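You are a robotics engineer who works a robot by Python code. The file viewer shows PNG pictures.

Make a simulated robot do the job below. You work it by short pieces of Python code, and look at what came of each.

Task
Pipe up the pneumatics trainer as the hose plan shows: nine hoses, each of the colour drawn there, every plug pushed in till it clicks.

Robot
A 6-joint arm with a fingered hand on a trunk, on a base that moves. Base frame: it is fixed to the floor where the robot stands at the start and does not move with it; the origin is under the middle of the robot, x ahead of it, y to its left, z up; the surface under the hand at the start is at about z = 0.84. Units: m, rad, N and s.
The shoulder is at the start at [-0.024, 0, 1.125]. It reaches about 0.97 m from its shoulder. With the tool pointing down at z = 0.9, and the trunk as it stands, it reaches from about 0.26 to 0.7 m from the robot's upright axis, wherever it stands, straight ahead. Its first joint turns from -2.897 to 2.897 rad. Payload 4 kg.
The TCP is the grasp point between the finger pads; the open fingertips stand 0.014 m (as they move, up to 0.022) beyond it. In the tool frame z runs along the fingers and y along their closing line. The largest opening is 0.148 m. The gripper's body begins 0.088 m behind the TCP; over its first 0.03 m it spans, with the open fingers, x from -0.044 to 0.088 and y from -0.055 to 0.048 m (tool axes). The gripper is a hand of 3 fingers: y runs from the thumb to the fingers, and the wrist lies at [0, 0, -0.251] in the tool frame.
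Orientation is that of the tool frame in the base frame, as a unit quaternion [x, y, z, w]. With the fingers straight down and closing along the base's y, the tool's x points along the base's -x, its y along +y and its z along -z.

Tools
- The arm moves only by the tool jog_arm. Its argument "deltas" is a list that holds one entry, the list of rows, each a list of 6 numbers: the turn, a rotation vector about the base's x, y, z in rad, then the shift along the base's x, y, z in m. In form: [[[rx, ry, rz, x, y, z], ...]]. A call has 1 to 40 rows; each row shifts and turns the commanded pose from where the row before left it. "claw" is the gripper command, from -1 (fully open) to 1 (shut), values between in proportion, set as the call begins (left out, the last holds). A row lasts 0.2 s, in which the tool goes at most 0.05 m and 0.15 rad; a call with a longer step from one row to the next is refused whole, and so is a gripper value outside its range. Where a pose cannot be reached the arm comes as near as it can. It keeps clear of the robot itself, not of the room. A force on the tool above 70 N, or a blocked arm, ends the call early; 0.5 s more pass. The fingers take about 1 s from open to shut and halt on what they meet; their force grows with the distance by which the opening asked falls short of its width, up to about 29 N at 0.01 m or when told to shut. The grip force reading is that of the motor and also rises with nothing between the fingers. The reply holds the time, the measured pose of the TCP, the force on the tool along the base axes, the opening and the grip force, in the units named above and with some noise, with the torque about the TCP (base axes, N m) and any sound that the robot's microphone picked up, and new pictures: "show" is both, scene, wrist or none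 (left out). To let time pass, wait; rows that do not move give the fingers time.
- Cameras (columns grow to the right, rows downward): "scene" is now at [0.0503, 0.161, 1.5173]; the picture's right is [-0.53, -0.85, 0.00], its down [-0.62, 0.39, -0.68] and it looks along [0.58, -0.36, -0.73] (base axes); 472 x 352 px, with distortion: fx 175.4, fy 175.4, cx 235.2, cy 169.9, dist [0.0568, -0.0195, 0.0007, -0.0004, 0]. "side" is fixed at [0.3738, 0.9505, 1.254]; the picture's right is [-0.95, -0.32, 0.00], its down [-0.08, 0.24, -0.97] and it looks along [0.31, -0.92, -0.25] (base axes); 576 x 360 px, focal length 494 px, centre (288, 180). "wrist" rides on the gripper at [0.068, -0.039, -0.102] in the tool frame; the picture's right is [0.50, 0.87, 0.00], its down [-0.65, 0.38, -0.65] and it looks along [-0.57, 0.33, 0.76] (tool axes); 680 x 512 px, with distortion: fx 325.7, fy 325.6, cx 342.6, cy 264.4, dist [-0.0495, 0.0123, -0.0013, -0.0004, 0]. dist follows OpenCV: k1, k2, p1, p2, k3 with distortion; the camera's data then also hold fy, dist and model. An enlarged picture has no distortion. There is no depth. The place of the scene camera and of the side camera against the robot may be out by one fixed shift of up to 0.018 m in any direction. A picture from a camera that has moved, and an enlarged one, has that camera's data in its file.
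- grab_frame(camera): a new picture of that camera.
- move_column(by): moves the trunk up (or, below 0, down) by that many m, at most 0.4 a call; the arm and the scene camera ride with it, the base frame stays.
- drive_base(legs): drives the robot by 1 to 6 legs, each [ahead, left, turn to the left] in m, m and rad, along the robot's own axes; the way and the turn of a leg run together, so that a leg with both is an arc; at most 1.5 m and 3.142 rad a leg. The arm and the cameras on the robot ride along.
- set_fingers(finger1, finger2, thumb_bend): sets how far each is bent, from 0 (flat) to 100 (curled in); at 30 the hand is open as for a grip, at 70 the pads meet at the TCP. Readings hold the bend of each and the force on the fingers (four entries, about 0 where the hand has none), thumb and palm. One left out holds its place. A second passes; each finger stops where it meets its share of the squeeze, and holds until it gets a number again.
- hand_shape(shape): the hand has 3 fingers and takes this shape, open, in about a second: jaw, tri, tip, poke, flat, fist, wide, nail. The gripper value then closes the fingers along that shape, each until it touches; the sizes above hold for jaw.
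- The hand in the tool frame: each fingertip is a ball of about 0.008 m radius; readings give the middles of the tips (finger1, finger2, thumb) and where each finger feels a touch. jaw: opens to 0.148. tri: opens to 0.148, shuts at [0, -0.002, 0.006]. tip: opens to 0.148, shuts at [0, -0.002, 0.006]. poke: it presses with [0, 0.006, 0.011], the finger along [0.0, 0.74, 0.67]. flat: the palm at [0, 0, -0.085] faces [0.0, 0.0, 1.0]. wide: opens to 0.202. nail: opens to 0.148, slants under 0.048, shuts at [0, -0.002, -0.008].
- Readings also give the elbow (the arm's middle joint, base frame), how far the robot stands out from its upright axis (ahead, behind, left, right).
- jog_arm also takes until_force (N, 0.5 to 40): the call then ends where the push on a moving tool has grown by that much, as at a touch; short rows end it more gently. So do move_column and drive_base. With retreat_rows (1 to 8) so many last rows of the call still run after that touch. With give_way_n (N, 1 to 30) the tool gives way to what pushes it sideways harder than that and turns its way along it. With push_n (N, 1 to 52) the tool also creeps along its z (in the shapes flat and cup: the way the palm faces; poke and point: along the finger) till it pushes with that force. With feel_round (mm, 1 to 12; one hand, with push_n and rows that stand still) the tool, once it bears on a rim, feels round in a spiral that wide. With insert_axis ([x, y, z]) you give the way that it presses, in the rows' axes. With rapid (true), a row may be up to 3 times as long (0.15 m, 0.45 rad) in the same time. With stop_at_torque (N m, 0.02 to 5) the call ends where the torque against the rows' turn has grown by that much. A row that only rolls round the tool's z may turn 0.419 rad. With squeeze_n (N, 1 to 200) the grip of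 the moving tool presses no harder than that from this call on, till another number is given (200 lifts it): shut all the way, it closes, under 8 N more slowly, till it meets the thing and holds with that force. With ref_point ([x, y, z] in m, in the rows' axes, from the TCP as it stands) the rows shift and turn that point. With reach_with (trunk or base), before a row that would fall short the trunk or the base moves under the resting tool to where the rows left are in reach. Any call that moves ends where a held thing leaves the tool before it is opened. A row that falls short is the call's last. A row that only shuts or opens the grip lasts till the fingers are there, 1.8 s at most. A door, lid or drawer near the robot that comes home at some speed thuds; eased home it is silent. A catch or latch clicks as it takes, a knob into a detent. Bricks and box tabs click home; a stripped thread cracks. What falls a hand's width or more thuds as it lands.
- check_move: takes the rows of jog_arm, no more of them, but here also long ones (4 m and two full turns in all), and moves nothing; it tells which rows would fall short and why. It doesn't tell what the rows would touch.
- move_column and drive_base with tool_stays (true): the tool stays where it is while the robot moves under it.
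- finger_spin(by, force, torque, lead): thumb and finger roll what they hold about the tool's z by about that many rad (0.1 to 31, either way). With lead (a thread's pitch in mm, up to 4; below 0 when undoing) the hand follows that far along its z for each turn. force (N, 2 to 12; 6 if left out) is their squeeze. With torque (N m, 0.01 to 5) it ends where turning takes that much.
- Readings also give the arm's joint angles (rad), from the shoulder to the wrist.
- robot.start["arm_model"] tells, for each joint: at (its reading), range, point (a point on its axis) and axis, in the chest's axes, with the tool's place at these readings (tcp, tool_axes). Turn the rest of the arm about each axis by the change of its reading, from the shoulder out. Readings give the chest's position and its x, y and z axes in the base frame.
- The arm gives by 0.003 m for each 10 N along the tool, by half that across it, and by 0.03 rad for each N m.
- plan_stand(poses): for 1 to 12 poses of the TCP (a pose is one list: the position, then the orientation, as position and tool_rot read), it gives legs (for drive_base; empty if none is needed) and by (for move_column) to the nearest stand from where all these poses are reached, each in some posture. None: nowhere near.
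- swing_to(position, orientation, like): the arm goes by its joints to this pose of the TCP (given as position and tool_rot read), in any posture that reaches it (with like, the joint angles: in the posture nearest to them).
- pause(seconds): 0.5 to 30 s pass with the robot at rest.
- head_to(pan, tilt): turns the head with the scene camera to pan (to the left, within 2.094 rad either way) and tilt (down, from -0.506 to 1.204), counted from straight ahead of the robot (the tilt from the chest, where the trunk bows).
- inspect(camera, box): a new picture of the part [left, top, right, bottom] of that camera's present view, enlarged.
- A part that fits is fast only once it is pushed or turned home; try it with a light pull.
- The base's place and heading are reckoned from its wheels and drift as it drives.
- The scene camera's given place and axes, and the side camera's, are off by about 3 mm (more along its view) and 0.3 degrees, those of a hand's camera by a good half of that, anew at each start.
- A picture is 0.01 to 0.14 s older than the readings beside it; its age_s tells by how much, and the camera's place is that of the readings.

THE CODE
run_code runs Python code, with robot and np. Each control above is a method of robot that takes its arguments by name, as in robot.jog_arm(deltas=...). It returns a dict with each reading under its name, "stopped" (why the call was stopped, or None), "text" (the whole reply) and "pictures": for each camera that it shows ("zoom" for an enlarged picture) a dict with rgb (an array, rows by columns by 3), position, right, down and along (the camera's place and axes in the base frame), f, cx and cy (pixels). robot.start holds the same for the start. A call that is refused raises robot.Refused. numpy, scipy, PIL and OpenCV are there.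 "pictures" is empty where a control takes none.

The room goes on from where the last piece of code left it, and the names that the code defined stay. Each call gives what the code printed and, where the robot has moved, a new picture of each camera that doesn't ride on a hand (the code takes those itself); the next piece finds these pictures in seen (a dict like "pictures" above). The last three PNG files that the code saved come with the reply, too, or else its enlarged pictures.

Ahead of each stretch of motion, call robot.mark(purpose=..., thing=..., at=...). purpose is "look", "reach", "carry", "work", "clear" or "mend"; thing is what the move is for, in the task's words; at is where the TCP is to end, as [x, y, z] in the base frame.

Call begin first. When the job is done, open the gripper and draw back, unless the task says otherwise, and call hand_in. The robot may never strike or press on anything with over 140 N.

Request:
begin()

```text
The code runs in /workdir/runs/start0.
clock: 0.0
position: [0.3151, -0.2818, 1.1851]
tool_rot: [0.001, 1.0, 0.0, 0.0]
wrist_force: [-0.1, -0.6, -0.4]
moment: [0.02, 0.0, 0.0]
finger_gap: 0.1479
gripper_force: 0.0
shape: jaw
bend: [30.0, 30.0, 30.0]
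finger forces: [0.0, 0.0, 0.0, 0.1, 0.0, 0.0]
fingertips: [[0.0705, 0.0411, 0.006], [-0.0703, 0.0407, 0.0054], [-0.0001, -0.082, 0.0066]]
joint angles: [0.761, 0.061, 0.0, 1.676, 0.094, 1.309, -2.353]
elbow: [0.0708, -0.0401, 1.4862]
trunk travel left (down, up): [-0.275, 0.042]
robot x, y, heading: [0.0011, -0.0026, -0.001]
stands out: [0.398, 0.278, 0.36, 0.372]
chest position: [-0.0545, -0.0001, 1.129]
chest axes: [[0.9912, 0.0, -0.1322], [0.0, 1.0, 0.0], [0.1322, 0.0, 0.9912]]
head pan, tilt: [-0.56, 0.817]
at 0 s; pictures: scene, side
```

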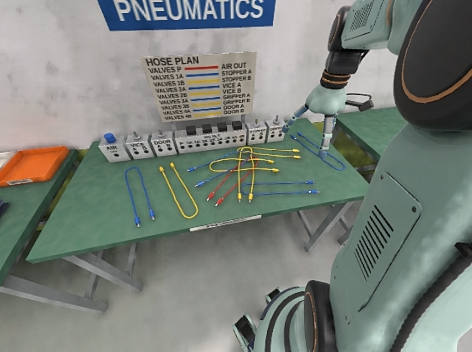

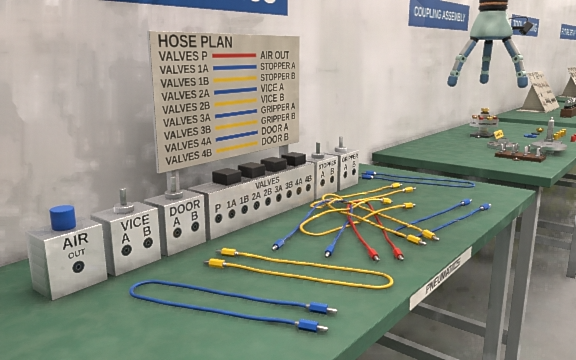

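```python
import json
from PIL import Image
print({k:(v if k not in('pictures',) else None) for k,v in robot.start.items()})
def save(p,name):
    Image.fromarray(p['rgb']).save(name)
r=robot.inspect(camera='side',box=[140,20,320,180]); save(r['pictures']['zoom'],'a.png')
print({k:v for k,v in r['pictures']['zoom'].items() if k!='rgb'}, r['pictures']['zoom']['rgb'].shape)
r=robot.inspect(camera='scene',box=[90,100,360,240]); save(r['pictures']['zoom'],'b.png')
print({k:v for k,v in r['pictures']['zoom'].items() if k!='rgb'}, r['pictures']['zoom']['rgb'].shape)
r=robot.grab_frame(camera='wrist'); save(r['pictures']['wrist'],'c.png')
print({k:v for k,v in r['pictures']['wrist'].items() if k!='rgb'})
```

```text
{'stopped': None, 'text': 'clock: 0.0\nposition: [0.3151, -0.2818, 1.1851]\ntool_rot: [0.001, 1.0, 0.0, 0.0]\nwrist_force: [-0.1, -0.6, -0.4]\nmoment: [0.02, 0.0, 0.0]\nfinger_gap: 0.1479\ngripper_force: 0.0\nshape: jaw\nbend: [30.0, 30.0, 30.0]\nfinger forces: [0.0, 0.0, 0.0, 0.1, 0.0, 0.0]\nfingertips: [[0.0705, 0.0411, 0.006], [-0.0703, 0.0407, 0.0054], [-0.0001, -0.082, 0.0066]]\njoint angles: [0.761, 0.061, 0.0, 1.676, 0.094, 1.309, -2.353]\nelbow: [0.0708, -0.0401, 1.4862]\ntrunk travel left (down, up): [-0.275, 0.042]\nrobot x, y, heading: [0.0011, -0.0026, -0.001]\nstands out: [0.398, 0.278, 0.36, 0.372]\nchest position: [-0.0545, -0.0001, 1.129]\nchest axes: [[0.9912, 0.0, -0.1322], [0.0, 1.0, 0.0], [0.1322, 0.0, 0.9912]]\nhead pan, tilt: [-0.56, 0.817]', 'clock': 0.0, 'position': [0.3151, -0.2818, 1.1851], 'tool_rot': [0.001, 1.0, 0.0, 0.0], 'wrist_force': [-0.1, -0.6, -0.4], 'moment': [0.02, 0.0, 0.0], 'finger_gap': 0.1479, 'gripper_force': 0.0, 'shape': 'jaw', 'bend': [30.0, 30.0, 30.0], 'finger forces': [0.0, 0.0, 0.0, 0.1, 0.0, 0.0], 'fingertips': [[0.0705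, 0.0411, 0.006], [-0.0703, 0.0407, 0.0054], [-0.0001, -0.082, 0.0066]], 'joint angles': [0.761, 0.061, 0.0, 1.676, 0.094, 1.309, -2.353], 'elbow': [0.0708, -0.0401, 1.4862], 'trunk travel left (down, up)': [-0.275, 0.042], 'robot x, y, heading': [0.0011, -0.0026, -0.001], 'stands out': [0.398, 0.278, 0.36, 0.372], 'chest position': [-0.0545, -0.0001, 1.129], 'chest axes': [[0.9912, 0.0, -0.1322], [0.0, 1.0, 0.0], [0.1322, 0.0, 0.9912]], 'head pan, tilt': [-0.56, 0.817], 'pictures': None, 'arm_model': {'at': [0.76184, 0.06109, 0.0, 1.67587, 0.09495, 1.309, -2.35288], 'range': [[-2.86234, 2.86234], [-1.46608, 2.05949], [0.0, 0.0], [0.03491, 2.56563], [-2.86234, 2.86234], [-2.00713, 2.00713], [-3.00197, 3.00197]], 'point': [[0.03, 0.0, -0.1675], [0.03, 0.0, 0.0], [0.035, -0.0047, 0.1121], [0.074, -0.042, 0.3714], [0.1575, -0.1216, 0.3906], [0.3252, -0.2816, 0.3517], [0.3345, -0.2816, 0.2823]], 'axis': [[0.0, 0.0, -1.0], [0.6902, 0.7236, 0.0], [0.0, 0.0, 0.0], [0.6902, 0.7236, 0.0], [0.7136, -0.6807, -0.1654], [0.6985, 0.7095, 0.0936], [0.1328, -0.0001, -0.9911]], 'slides': [False, False, False, False, False, False, False], 'tcp': [0.3585, -0.2816, 0.1033], 'tool_axes': [[-0.9911, -0.0001, -0.1328], [-0.0001, 1.0, -0.0001], [0.1328, -0.0001, -0.9911]]}}
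{'position': array([0.3738, 0.9505, 1.254 ]), 'right': array([-0.9485, -0.3168,  0.    ]), 'down': array([-0.0788,  0.2359, -0.9686]), 'along': array([ 0.3068, -0.9187, -0.2488]), 'f': 1112.7, 'cx': 418.5, 'cy': 360.0, 'age_s': 0.047} (360, 576, 3)
{'position': array([0.0503, 0.161 , 1.5173]), 'right': array([-0.5314, -0.8471,  0.    ]), 'down': array([-0.6178,  0.3876, -0.6842]), 'along': array([ 0.5796, -0.3636, -0.7293]), 'f': 314.6, 'cx': 252.8, 'cy': 175.2, 'age_s': 0.031} (351, 472, 3)
{'position': array([ 0.2477, -0.3211,  1.2869]), 'right': array([-4.996e-01,  8.663e-01,  8.000e-04]), 'down': array([0.6562, 0.378 , 0.6531]), 'along': array([ 0.5655,  0.3268, -0.7573]), 'f': 325.7, 'cx': 342.6, 'cy': 264.4, 'fy': 325.6, 'dist': array([-0.0495,  0.0123, -0.0013, -0.0004,  0.    ]), 'model': 'radial', 'age_s': 0.039}
at 0 s; pictures: a.png, b.png, c.png
```

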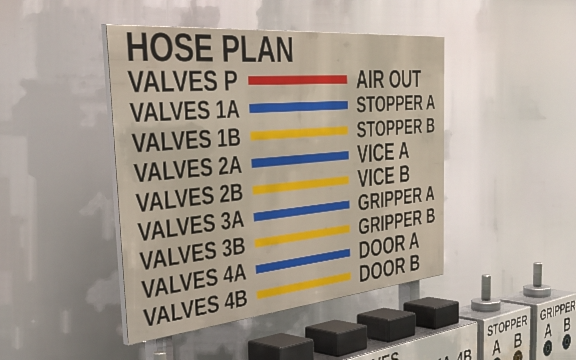

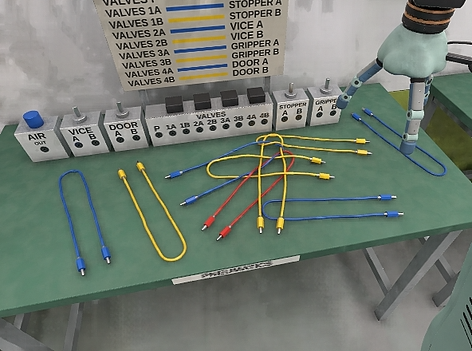

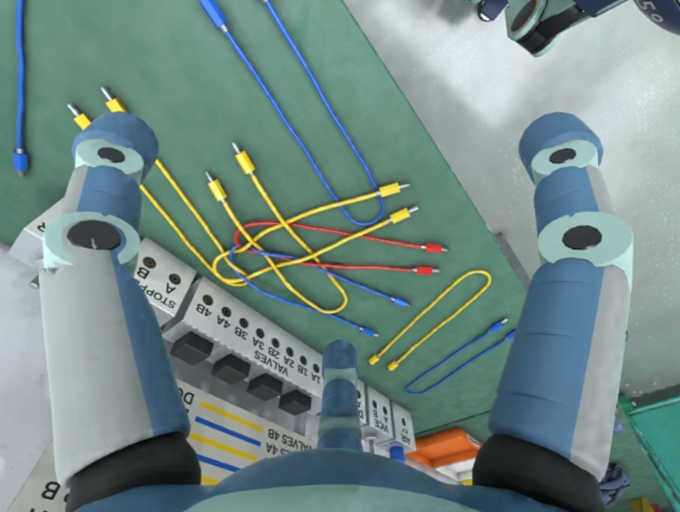

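```python
def zoom(cam,box,name=None,scale=2):
    r=robot.inspect(camera=cam,box=box); p=r['pictures']['zoom']
    if name:
        im=Image.fromarray(p['rgb']); im=im.resize((im.width*scale,im.height*scale),Image.LANCZOS); im.save(name)
    return p
z1=zoom('side',[20,170,220,310],'a.png')
z2=zoom('side',[190,130,370,245],'b.png')
z3=zoom('side',[260,160,500,290],'c.png')
```

```text
at 0 s; pictures: a.png, b.png, c.png
```

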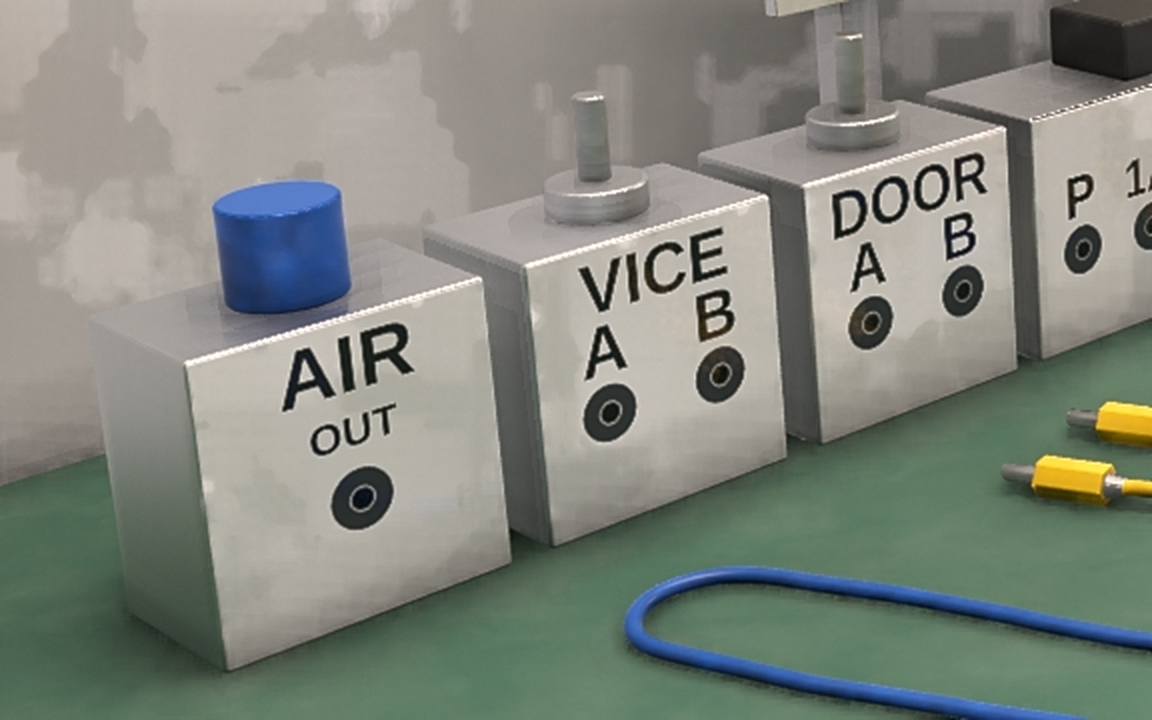

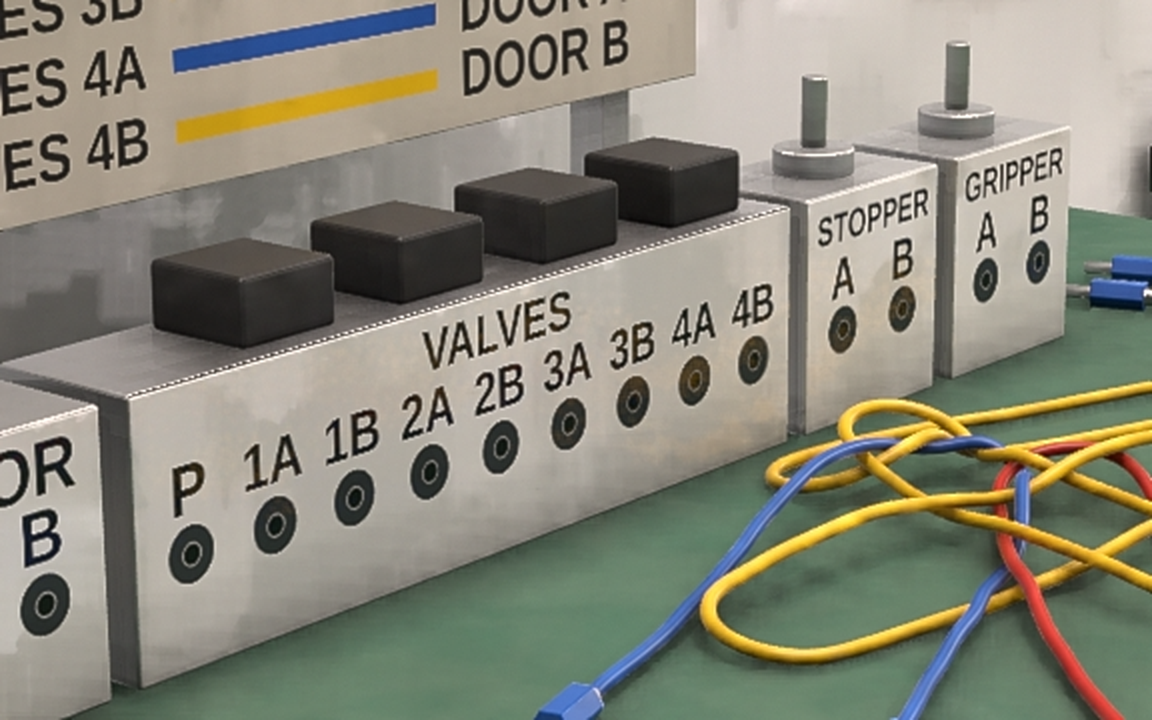

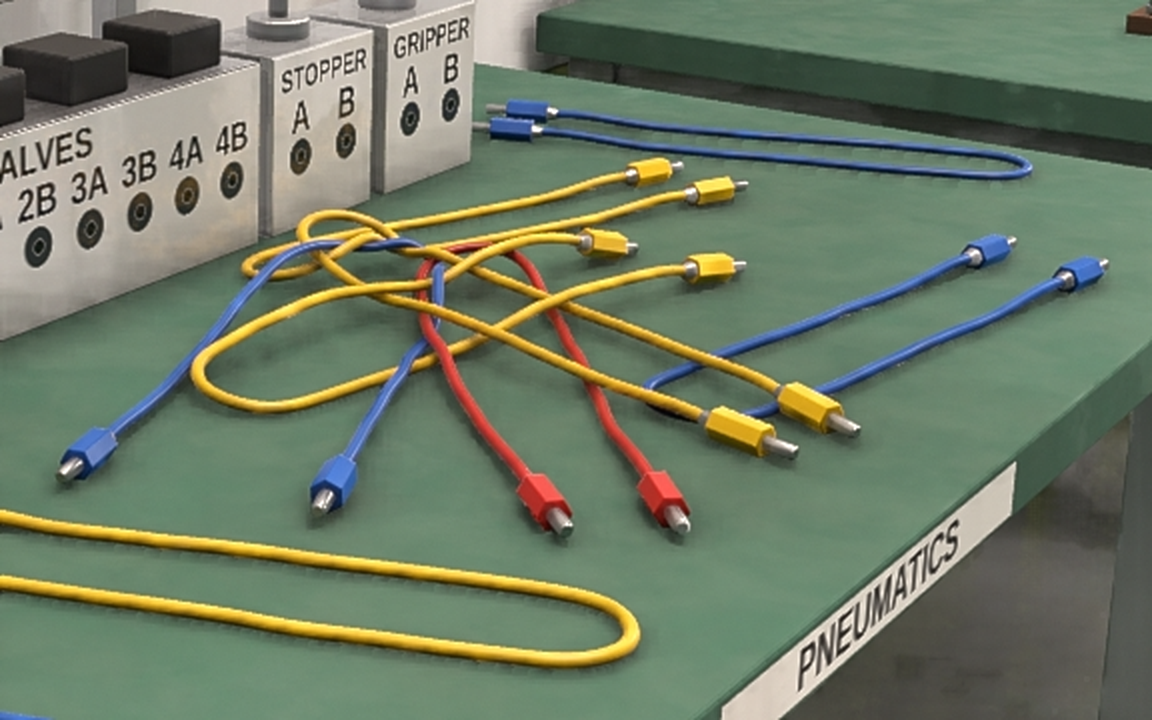

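```python
z4=zoom('scene',[180,125,330,215],'a.png')
z5=zoom('scene',[95,120,210,235],'b.png')
z6=zoom('side',[260,280,350,345],'c.png')
```

```text
at 0 s; pictures: a.png, b.png, c.png
```

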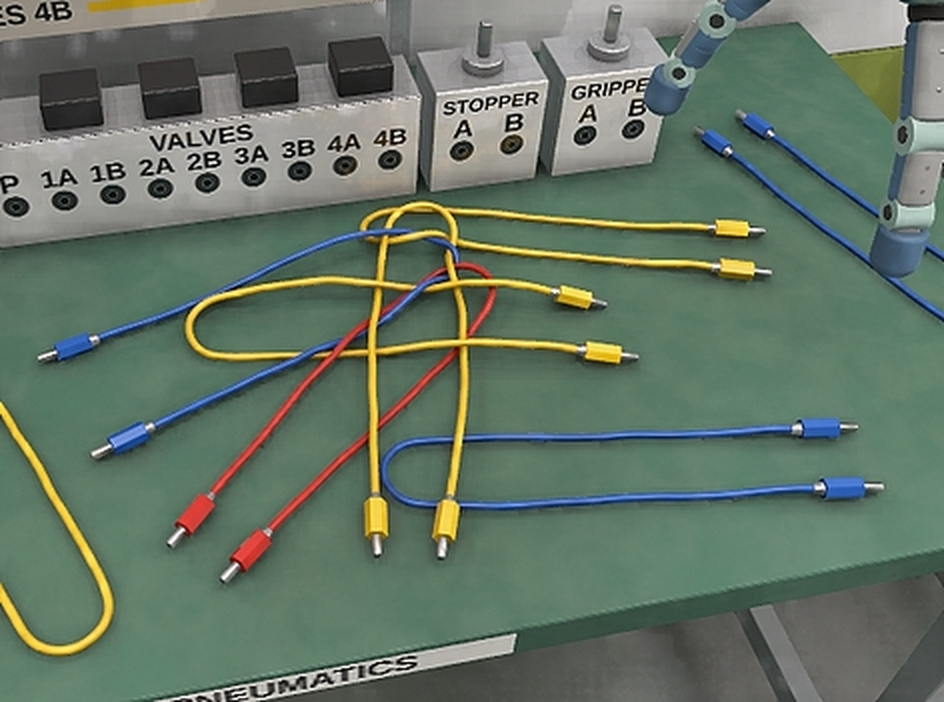

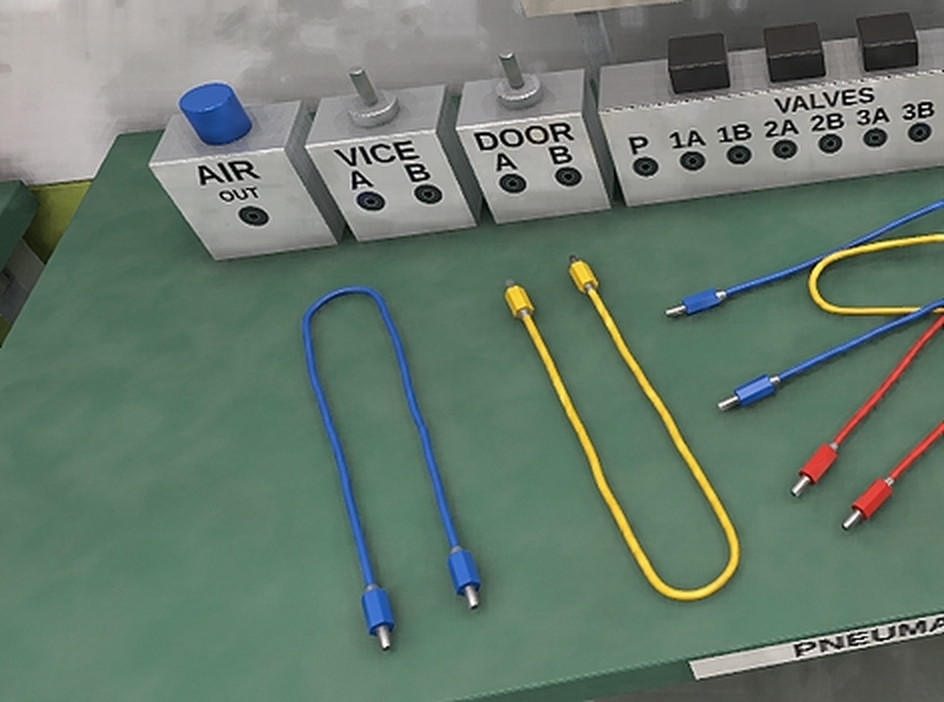

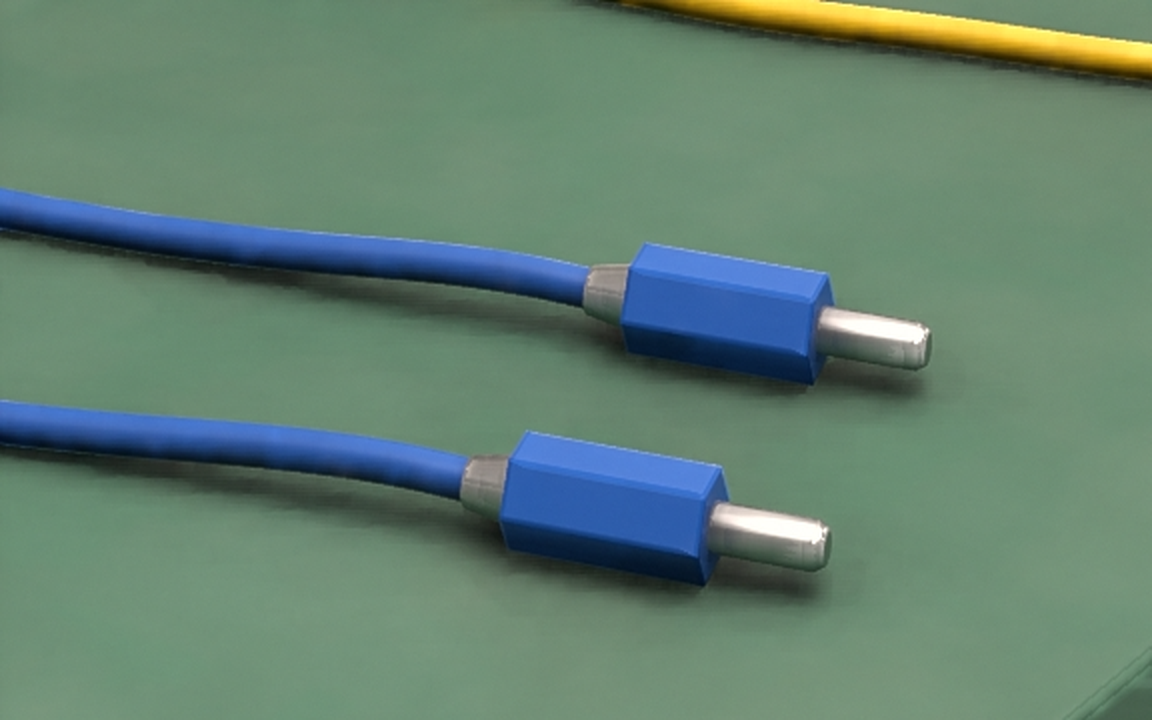

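```python
import cv2
from scipy.spatial.transform import Rotation as Rot
from scipy.optimize import least_squares
h1=zoom('side',[430,0,550,100],'a.png')
h2=zoom('scene',[270,70,370,170],'b.png')
w1=zoom('wrist',[100,150,450,460],'c.png')
```

```text
at 0 s; pictures: a.png, b.png, c.png
```

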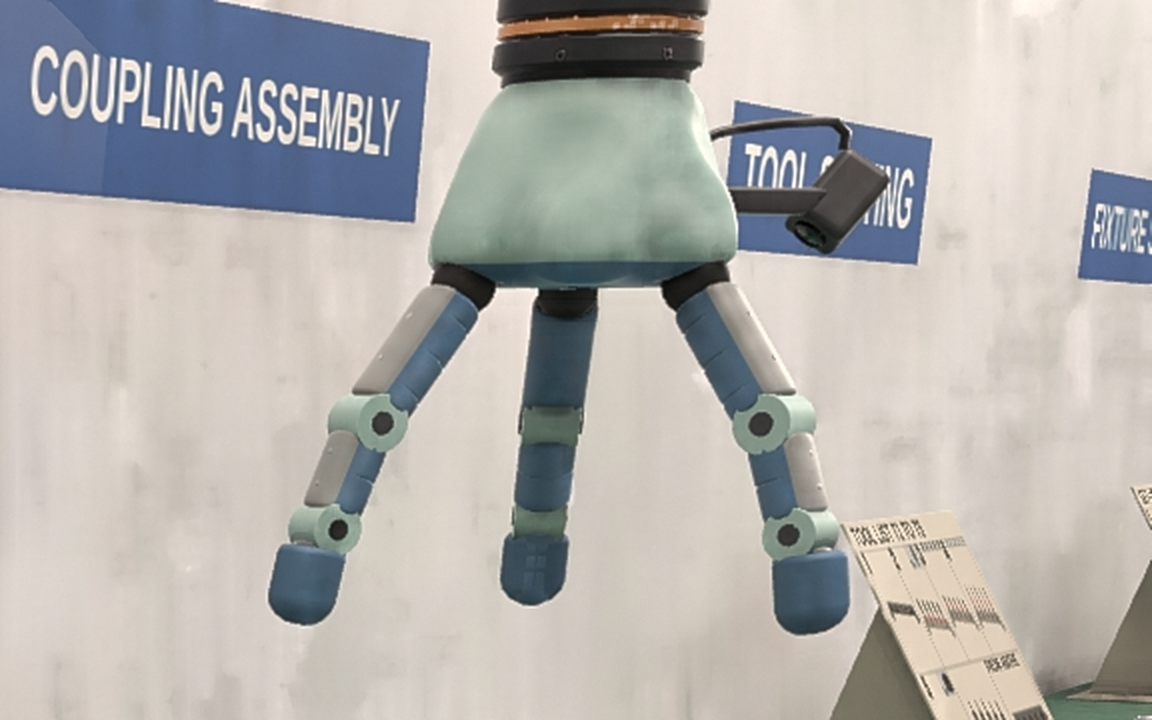

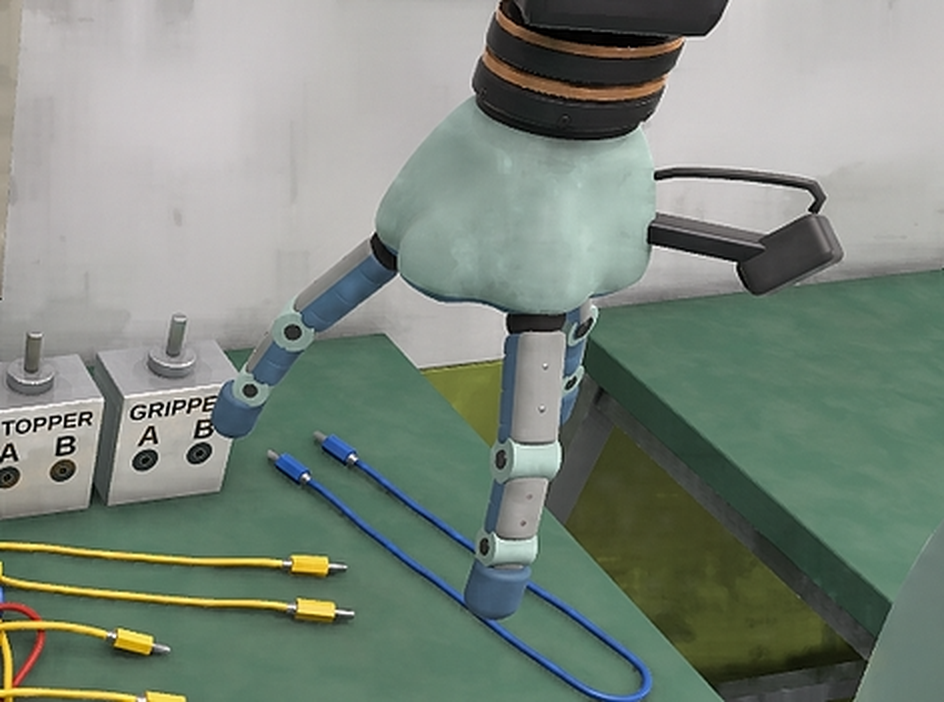

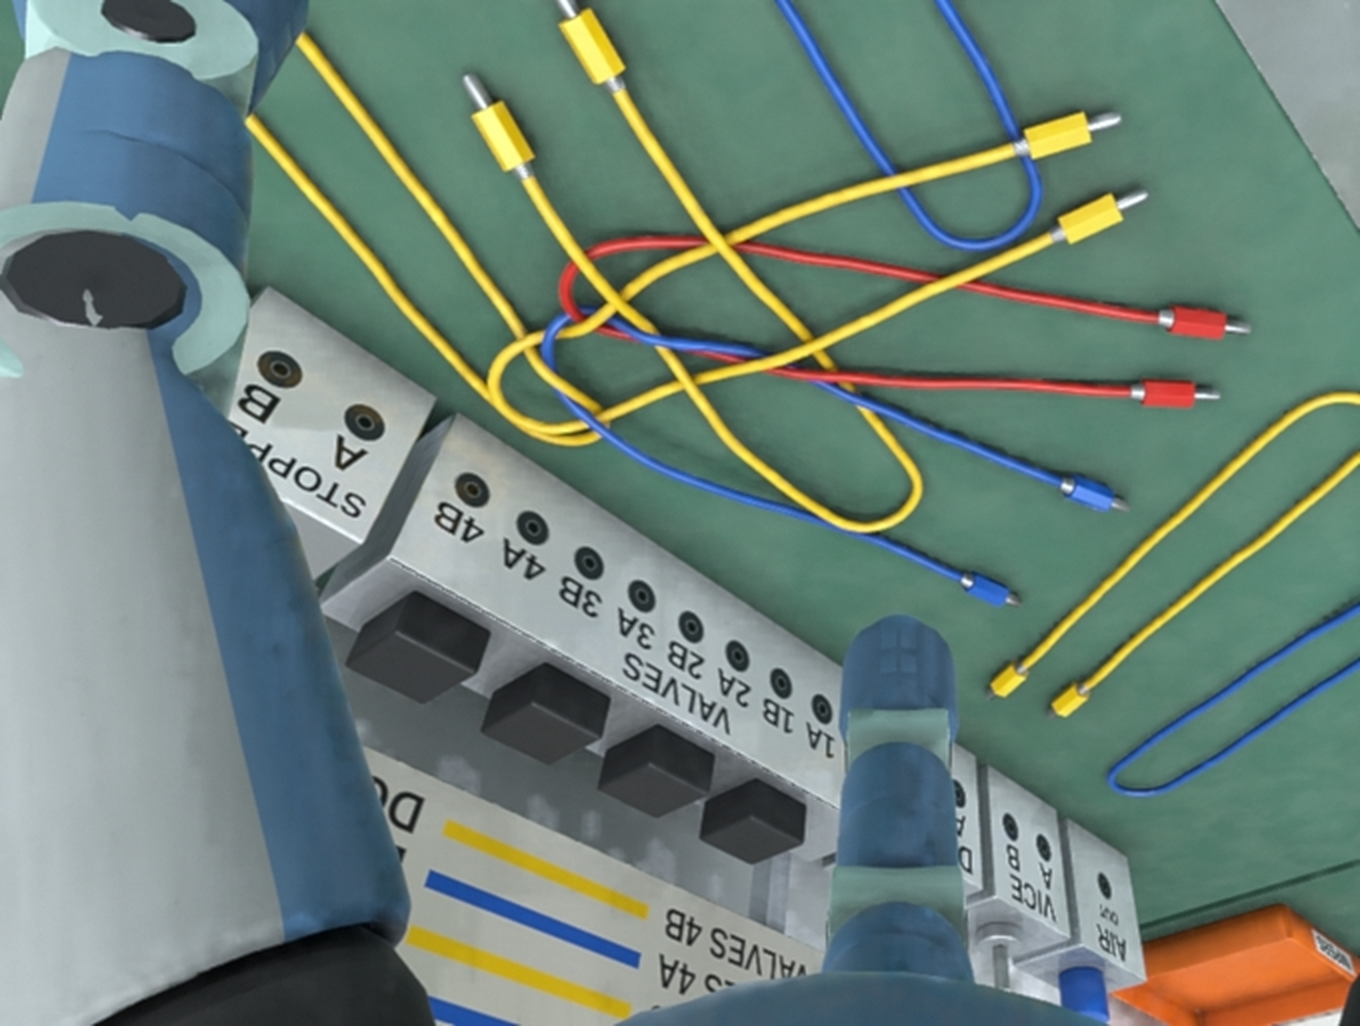

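```python
def ray(p,u,v):
    x=(u-p['cx'])/p['f']; y=(v-p['cy'])/p.get('fy',p['f'])
    if 'dist' in p and p['dist'] is not None:
        K=np.array([[p['f'],0,p['cx']],[0,p.get('fy',p['f']),p['cy']],[0,0,1]])
        x,y=cv2.undistortPoints(np.array([[[u,v]]],float),K,np.array(p['dist'],float))[0,0]
    d=np.array(p['right'])*x+np.array(p['down'])*y+np.array(p['along'])
    return np.array(p['position'],float),d/np.linalg.norm(d)
def proj(p,X):
    X=np.atleast_2d(np.array(X,float))-np.array(p['position'])
    z=X@np.array(p['along']); x=X@np.array(p['right'])/z; y=X@np.array(p['down'])/z
    if 'dist' in p and p['dist'] is not None:
        k1,k2,p1,p2,k3=p['dist']; r2=x*x+y*y; k=1+k1*r2+k2*r2**2+k3*r2**3
        x,y=x*k+2*p1*x*y+p2*(r2+2*x*x), y*k+p1*(r2+2*y*y)+2*p2*x*y
    return np.stack([x*p['f']+p['cx'],y*p.get('fy',p['f'])+p['cy']],-1)
def tri(rays):
    A=np.zeros((3,3));b=np.zeros(3)
    for o,d in rays:
        M=np.eye(3)-np.outer(d,d);A+=M;b+=M@o
    X=np.linalg.solve(A,b)
    return X,[np.linalg.norm(np.cross(X-o,d)) for o,d in rays]
def onz(p,u,v,z):
    o,d=ray(p,u,v); return o+d*(z-o[2])/d[2]
def disc(p,u,v,R=22):
    g=p['rgb'].astype(float).mean(2)
    u0,v0=int(u),int(v); a=max(0,v0-R);b=max(0,u0-R)
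    w=g[a:v0+R+1,b:u0+R+1]
    bg=np.percentile(w,70); fg=np.percentile(g[v0-3:v0+4,max(0,u0-3):u0+4],30)
    m=(w<(bg+fg)/2).astype(np.uint8)
    from scipy import ndimage as ni
    m=ni.binary_fill_holes(m); L,n=ni.label(m); l=L[v0-a,u0-b]
    ys,xs=np.nonzero(L==l)
    return xs.mean()+b+.5,ys.mean()+a+.5,len(xs)
obs={}
def add(p,cam,d):
    for k,(u,v) in d.items():
        uu,vv,n=disc(p,u/2,v/2)
        if np.hypot(uu-u/2,vv-v/2)>1.5: print('fallback',cam,k,uu,vv,u/2,v/2); uu,vv=u/2,v/2
        obs.setdefault(k,{})[cam]=(p,uu,vv,n)
add(z1,'side',{'AIR':(364,497),'VA':(610,412),'VB':(720,373),'DA':(871,322),'DB':(963,290)})
add(z2,'side',{'P':(191,553),'1A':(275,524),'1B':(354,497),'2A':(429,471),'2B':(500,446),'3A':(568,423),'3B':(632,401),'4A':(694,379),'4B':(752,359),'SA':(842,328),'SB':(902,308),'GA':(985,279),'GB':(1037,261)})
add(z4,'scene',{'1A':(64,200),'1B':(112,194),'2A':(160,188),'2B':(207,182),'3A':(253,176),'3B':(299,171),'4A':(344,165),'4B':(389,159),'SA':(461,150),'SB':(511,144),'GA':(584,135),'GB':(632,128)})
add(z5,'scene',{'AIR':(254,215),'VA':(370,201),'VB':(428,194),'DA':(512,183),'DB':(568,176),'P':(645,166)})
add(w1,'wrist',{'SB':(279,369),'SA':(364,422),'4B':(471,489),'4A':(532,526),'3B':(588,562),'3A':(641,595),'2B':(691,626),'2A':(737,656),'1B':(780,683),'1A':(821,709),'VB':(1010,826),'VA':(1044,847),'AIR':(1104,885)})
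names=['AIR','VA','VB','DA','DB','P','1A','1B','2A','2B','3A','3B','4A','4B','SA','SB','GA','GB']
np.set_printoptions(precision=4,suppress=True,linewidth=160)
for k in names:
    o=obs[k]; R_={c:ray(*o[c][:3]) for c in o}
    X,e=tri([R_['side'],R_['scene']]); s=f"{k} ss {X} {e[0]*1e3:.1f}"
    if 'wrist' in o:
        X,e=tri([R_['side'],R_['wrist']]); s+=f" sw {X} {e[0]*1e3:.1f}"
        X,e=tri([R_['scene'],R_['wrist']]); s+=f" cw {X} {e[0]*1e3:.1f}"
    print(s)
```

```text
AIR ss [0.9664 0.315  0.8934] 2.8 sw [0.979  0.3021 0.8864] 2.2 cw [0.9968 0.3197 0.8717] 2.2
VA ss [0.9333 0.2253 0.8932] 2.9 sw [0.9441 0.2123 0.8873] 2.1 cw [0.9602 0.2269 0.8731] 2.1
VB ss [0.9167 0.1803 0.893 ] 3.1 sw [0.9266 0.1675 0.8878] 2.0 cw [0.9415 0.1803 0.874 ] 2.3
DA ss [0.8919 0.1128 0.8929] 3.2
DB ss [0.8752 0.0676 0.8927] 3.3
P ss [0.8514 0.0039 0.8927] 3.4
1A ss [ 0.8366 -0.035   0.893 ] 3.3 sw [ 0.8431 -0.0465  0.8899] 1.9 cw [ 0.8541 -0.0399  0.8776] 2.2
1B ss [ 0.8221 -0.0747  0.8928] 3.4 sw [ 0.8279 -0.0853  0.8902] 1.8 cw [ 0.8375 -0.08    0.8787] 2.2
2A ss [ 0.8075 -0.1139  0.893 ] 3.2 sw [ 0.8128 -0.124   0.8907] 1.7 cw [ 0.8219 -0.1197  0.8796] 2.1
2B ss [ 0.7927 -0.1534  0.8929] 3.5 sw [ 0.7976 -0.1628  0.8911] 1.7 cw [ 0.8054 -0.1595  0.8805] 2.3
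3A ss [ 0.7779 -0.1926  0.893 ] 3.5 sw [ 0.7824 -0.2016  0.8915] 1.7 cw [ 0.7897 -0.1991  0.8812] 2.2
3B ss [ 0.7632 -0.2321  0.893 ] 3.5 sw [ 0.7672 -0.2401  0.892 ] 1.6 cw [ 0.7733 -0.2385  0.8825] 2.3
4A ss [ 0.7484 -0.2714  0.893 ] 3.7 sw [ 0.7522 -0.2787  0.8924] 1.5 cw [ 0.7572 -0.2777  0.8834] 2.5
4B ss [ 0.7336 -0.3105  0.8931] 3.7 sw [ 0.737  -0.3171  0.8927] 1.5 cw [ 0.7413 -0.3167  0.8843] 2.4
SA ss [ 0.7099 -0.3744  0.8932] 3.5 sw [ 0.7126 -0.3794  0.8934] 1.4 cw [ 0.7152 -0.3797  0.8864] 2.3
SB ss [ 0.6927 -0.4191  0.8934] 3.6 sw [ 0.6952 -0.423   0.894 ] 1.3 cw [ 0.6965 -0.4235  0.888 ] 2.4
GA ss [ 0.6672 -0.4861  0.8936] 3.8
GB ss [ 0.6504 -0.531   0.8937] 3.7
at 0 s; pictures: none, as the robot has not moved
```

```python
def R_of(q): return Rot.from_quat(q).as_matrix()
st=robot.start
T0=np.array(st['position']);R0=R_of(st['tool_rot'])
tips=[T0+R0@np.array(t) for t in st['fingertips']]
for p,nm in((h1,'side'),(h2,'scene')):
    print(nm,p['f'],proj(p,tips)*2)
S0=robot.grab_frame(camera='scene')['pictures']['scene']; D0=robot.grab_frame(camera='side')['pictures']['side']; W0=robot.grab_frame(camera='wrist')['pictures']['wrist']
for uv in [(27,261),(190,230),(367,197),(337,118),(93,143)]:
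    print(uv,onz(S0,*uv,0.84))
# plug stem tips
for nm,uv,uv2 in [('b1',(387,648),(371,586)),('b2',(474,607),(456,547))]:
    print(nm,onz(z5,uv[0]/2,uv[1]/2,0.848),onz(z5,uv2[0]/2,uv2[1]/2,0.848))
print(z6['f'],[onz(z6,u/2,v/2,0.848) for u,v in [(462,478),(505,487),(712,526),(826,547)]])
t=zoom('scene',[0,180,472,352],'a.png')
```

```text
side 1780.4 [[779.8119 638.256 ]
 [289.904  626.2386]
 [512.9902 611.4172]]
scene 625.5 [[466.9991 591.0361]
 [227.3327 419.3642]
 [523.4575 414.8681]]
(27, 261) [0.6058 0.6631 0.84  ]
(190, 230) [0.4066 0.1496 0.84  ]
(367, 197) [ 0.1294 -0.593   0.84  ]
(337, 118) [ 0.6331 -1.0632  0.84  ]
(93, 143) [1.2283 0.4264 0.84  ]
b1 [0.5234 0.3135 0.848 ] [0.5759 0.3129 0.848 ]
b2 [0.5226 0.2574 0.848 ] [0.5758 0.2559 0.848 ]
2739.0 [array([0.5818, 0.2947, 0.848 ]), array([0.5754, 0.2951, 0.848 ]), array([0.5453, 0.2957, 0.848 ]), array([0.5291, 0.2959, 0.848 ])]
at 0 s; pictures: a.png
```

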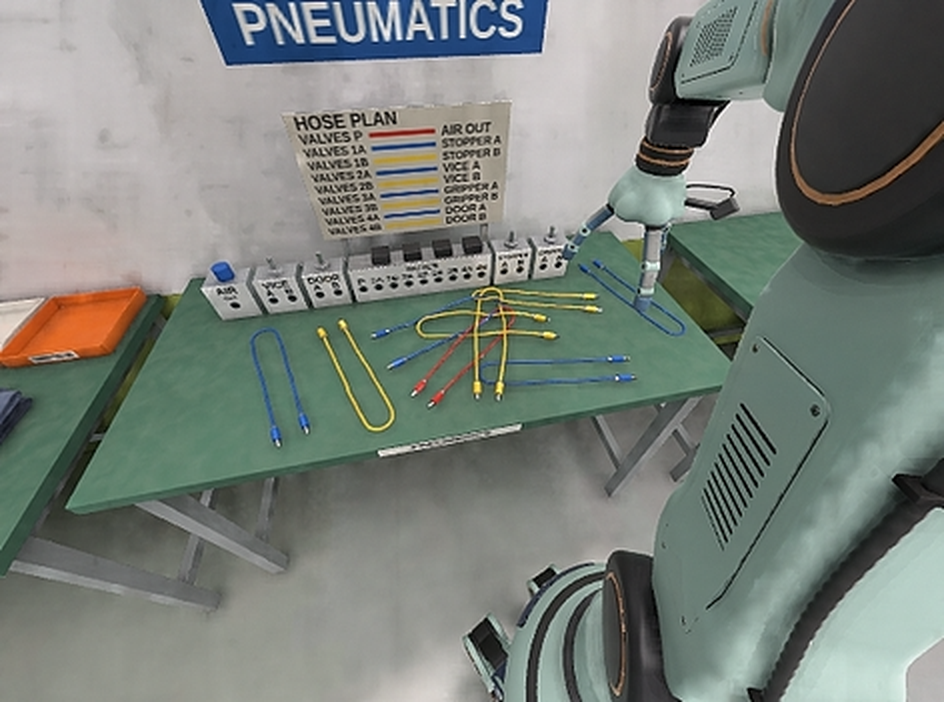

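```python
import time
pa=zoom('side',[55,250,105,285],'a.png')
pb=zoom('side',[195,240,255,275],'b.png')
ang=np.arctan2(-0.3515,0.9362)
P0=np.array([tri([ray(*obs[k]['side'][:3]),ray(*obs[k]['scene'][:3])])[0] for k in names])
tt=np.linalg.svd(P0-P0.mean(0))[2][0]; tt*=np.sign(tt[1]); print(tt, np.degrees(np.arctan2(-tt[0],tt[1])))
tv=np.array([tt[0],tt[1],0]);tv/=np.linalg.norm(tv); nv=np.array([tv[1],-tv[0],0])
print(np.c_[P0@nv,P0@tv,P0[:,2]])
def mosaic(cam,boxes): return [robot.inspect(camera=cam,box=b)['pictures']['zoom'] for b in boxes]
def topdown(pics,nv,tv,z,nr=(0.30,0.86),tr=(-0.52,0.78),res=0.001):
    ns=np.arange(nr[1],nr[0],-res); ts=np.arange(tr[1],tr[0],-res)
    Tt,Nn=np.meshgrid(ts,ns); X=Nn[...,None]*nv+Tt[...,None]*tv; X[...,2]=z
    out=np.zeros(Tt.shape+(3,),np.uint8); best=np.full(Tt.shape,-1e9)
    for p in pics:
        uv=proj(p,X.reshape(-1,3)).reshape(Tt.shape+(2,)).astype(np.float32)
        H,W=p['rgb'].shape[:2]
        m=np.minimum(np.minimum(uv[...,0],W-uv[...,0]),np.minimum(uv[...,1],H-uv[...,1]))
        sc=np.where(m>2,p['f']+m*0.5,-1e9)
        im=cv2.remap(p['rgb'],uv[...,0]-.5,uv[...,1]-.5,cv2.INTER_CUBIC)
        s=sc>best; out[s]=im[s]; best[s]=sc[s]
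    return out
boxes=[[x,y,x+90,y+67] for x in range(90,320,65) for y in (115,165)]
ms=mosaic('scene',boxes)
td=topdown(ms+[S0],nv,tv,0.846); Image.fromarray(td).save('c.png')
```

```text
[ 0.3501  0.9367 -0.0005] -20.490558658406737
[[ 0.795   0.6333  0.8934]
 [ 0.7954  0.5378  0.8932]
 [ 0.7956  0.4897  0.893 ]
 [ 0.7959  0.4179  0.8929]
 [ 0.7961  0.3697  0.8927]
 [ 0.7962  0.3017  0.8927]
 [ 0.7959  0.2601  0.893 ]
 [ 0.7963  0.2178  0.8928]
 [ 0.7963  0.176   0.893 ]
 [ 0.7962  0.1338  0.8929]
 [ 0.7961  0.0919  0.893 ]
 [ 0.7962  0.0497  0.893 ]
 [ 0.796   0.0078  0.893 ]
 [ 0.7959 -0.0341  0.8931]
 [ 0.796  -0.1022  0.8932]
 [ 0.7956 -0.1501  0.8934]
 [ 0.7952 -0.2218  0.8936]
 [ 0.7951 -0.2697  0.8937]]
at 0 s; pictures: a.png, b.png, c.png
```

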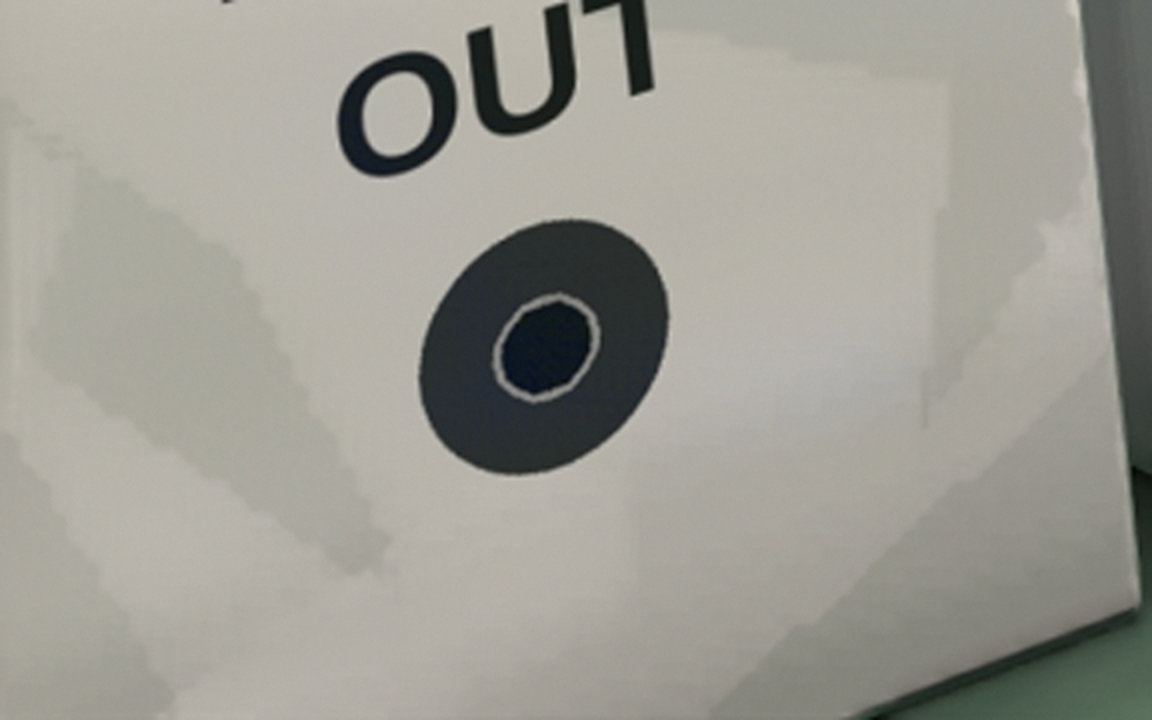

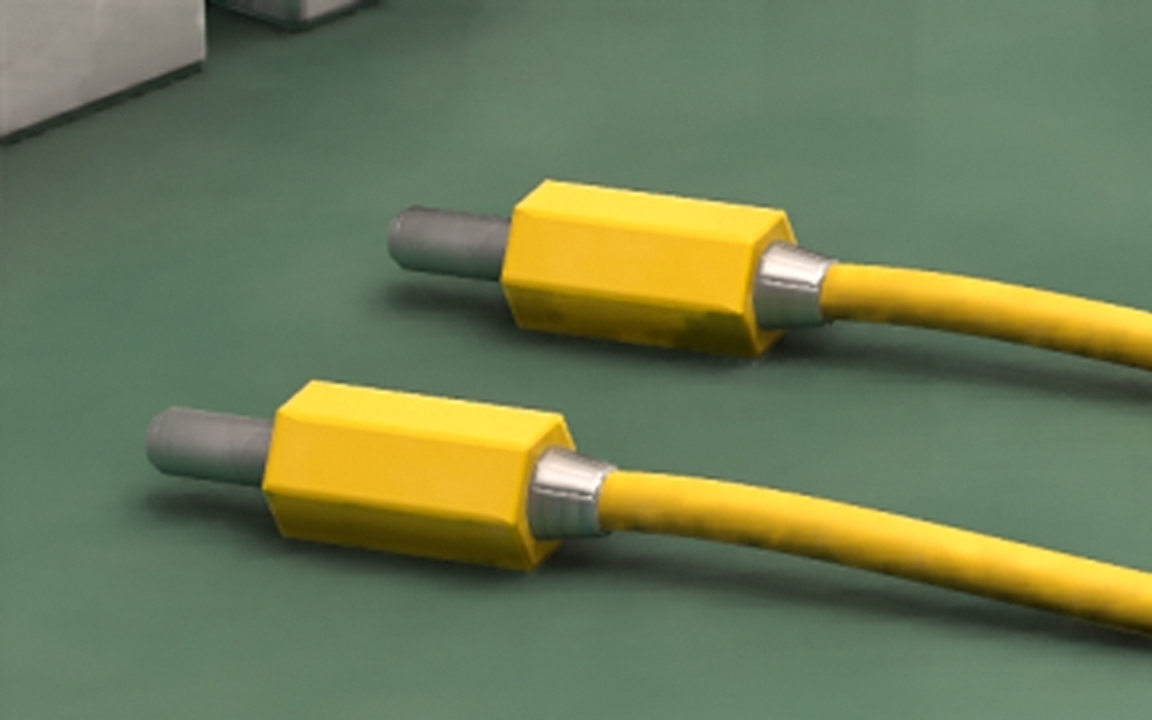

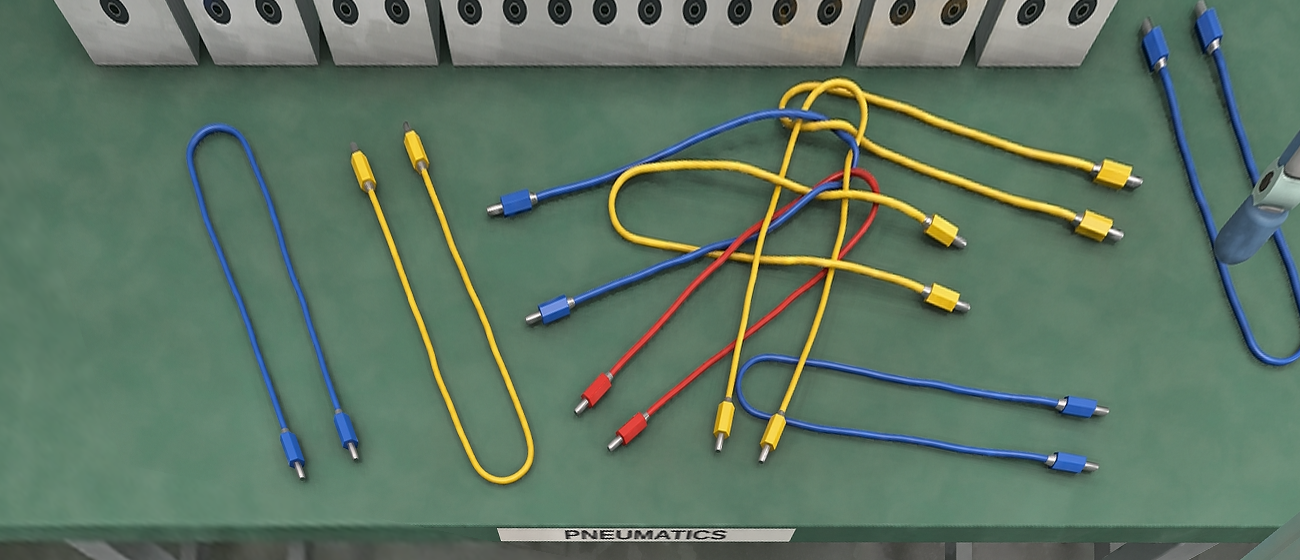

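```python
_=zoom('scene',[222,140,272,178],'a.png')
_=zoom('wrist',[205,205,325,295],'b.png',scale=2)
_=zoom('side',[300,190,390,240],'c.png')
```

```text
at 0 s; pictures: a.png, b.png, c.png
```

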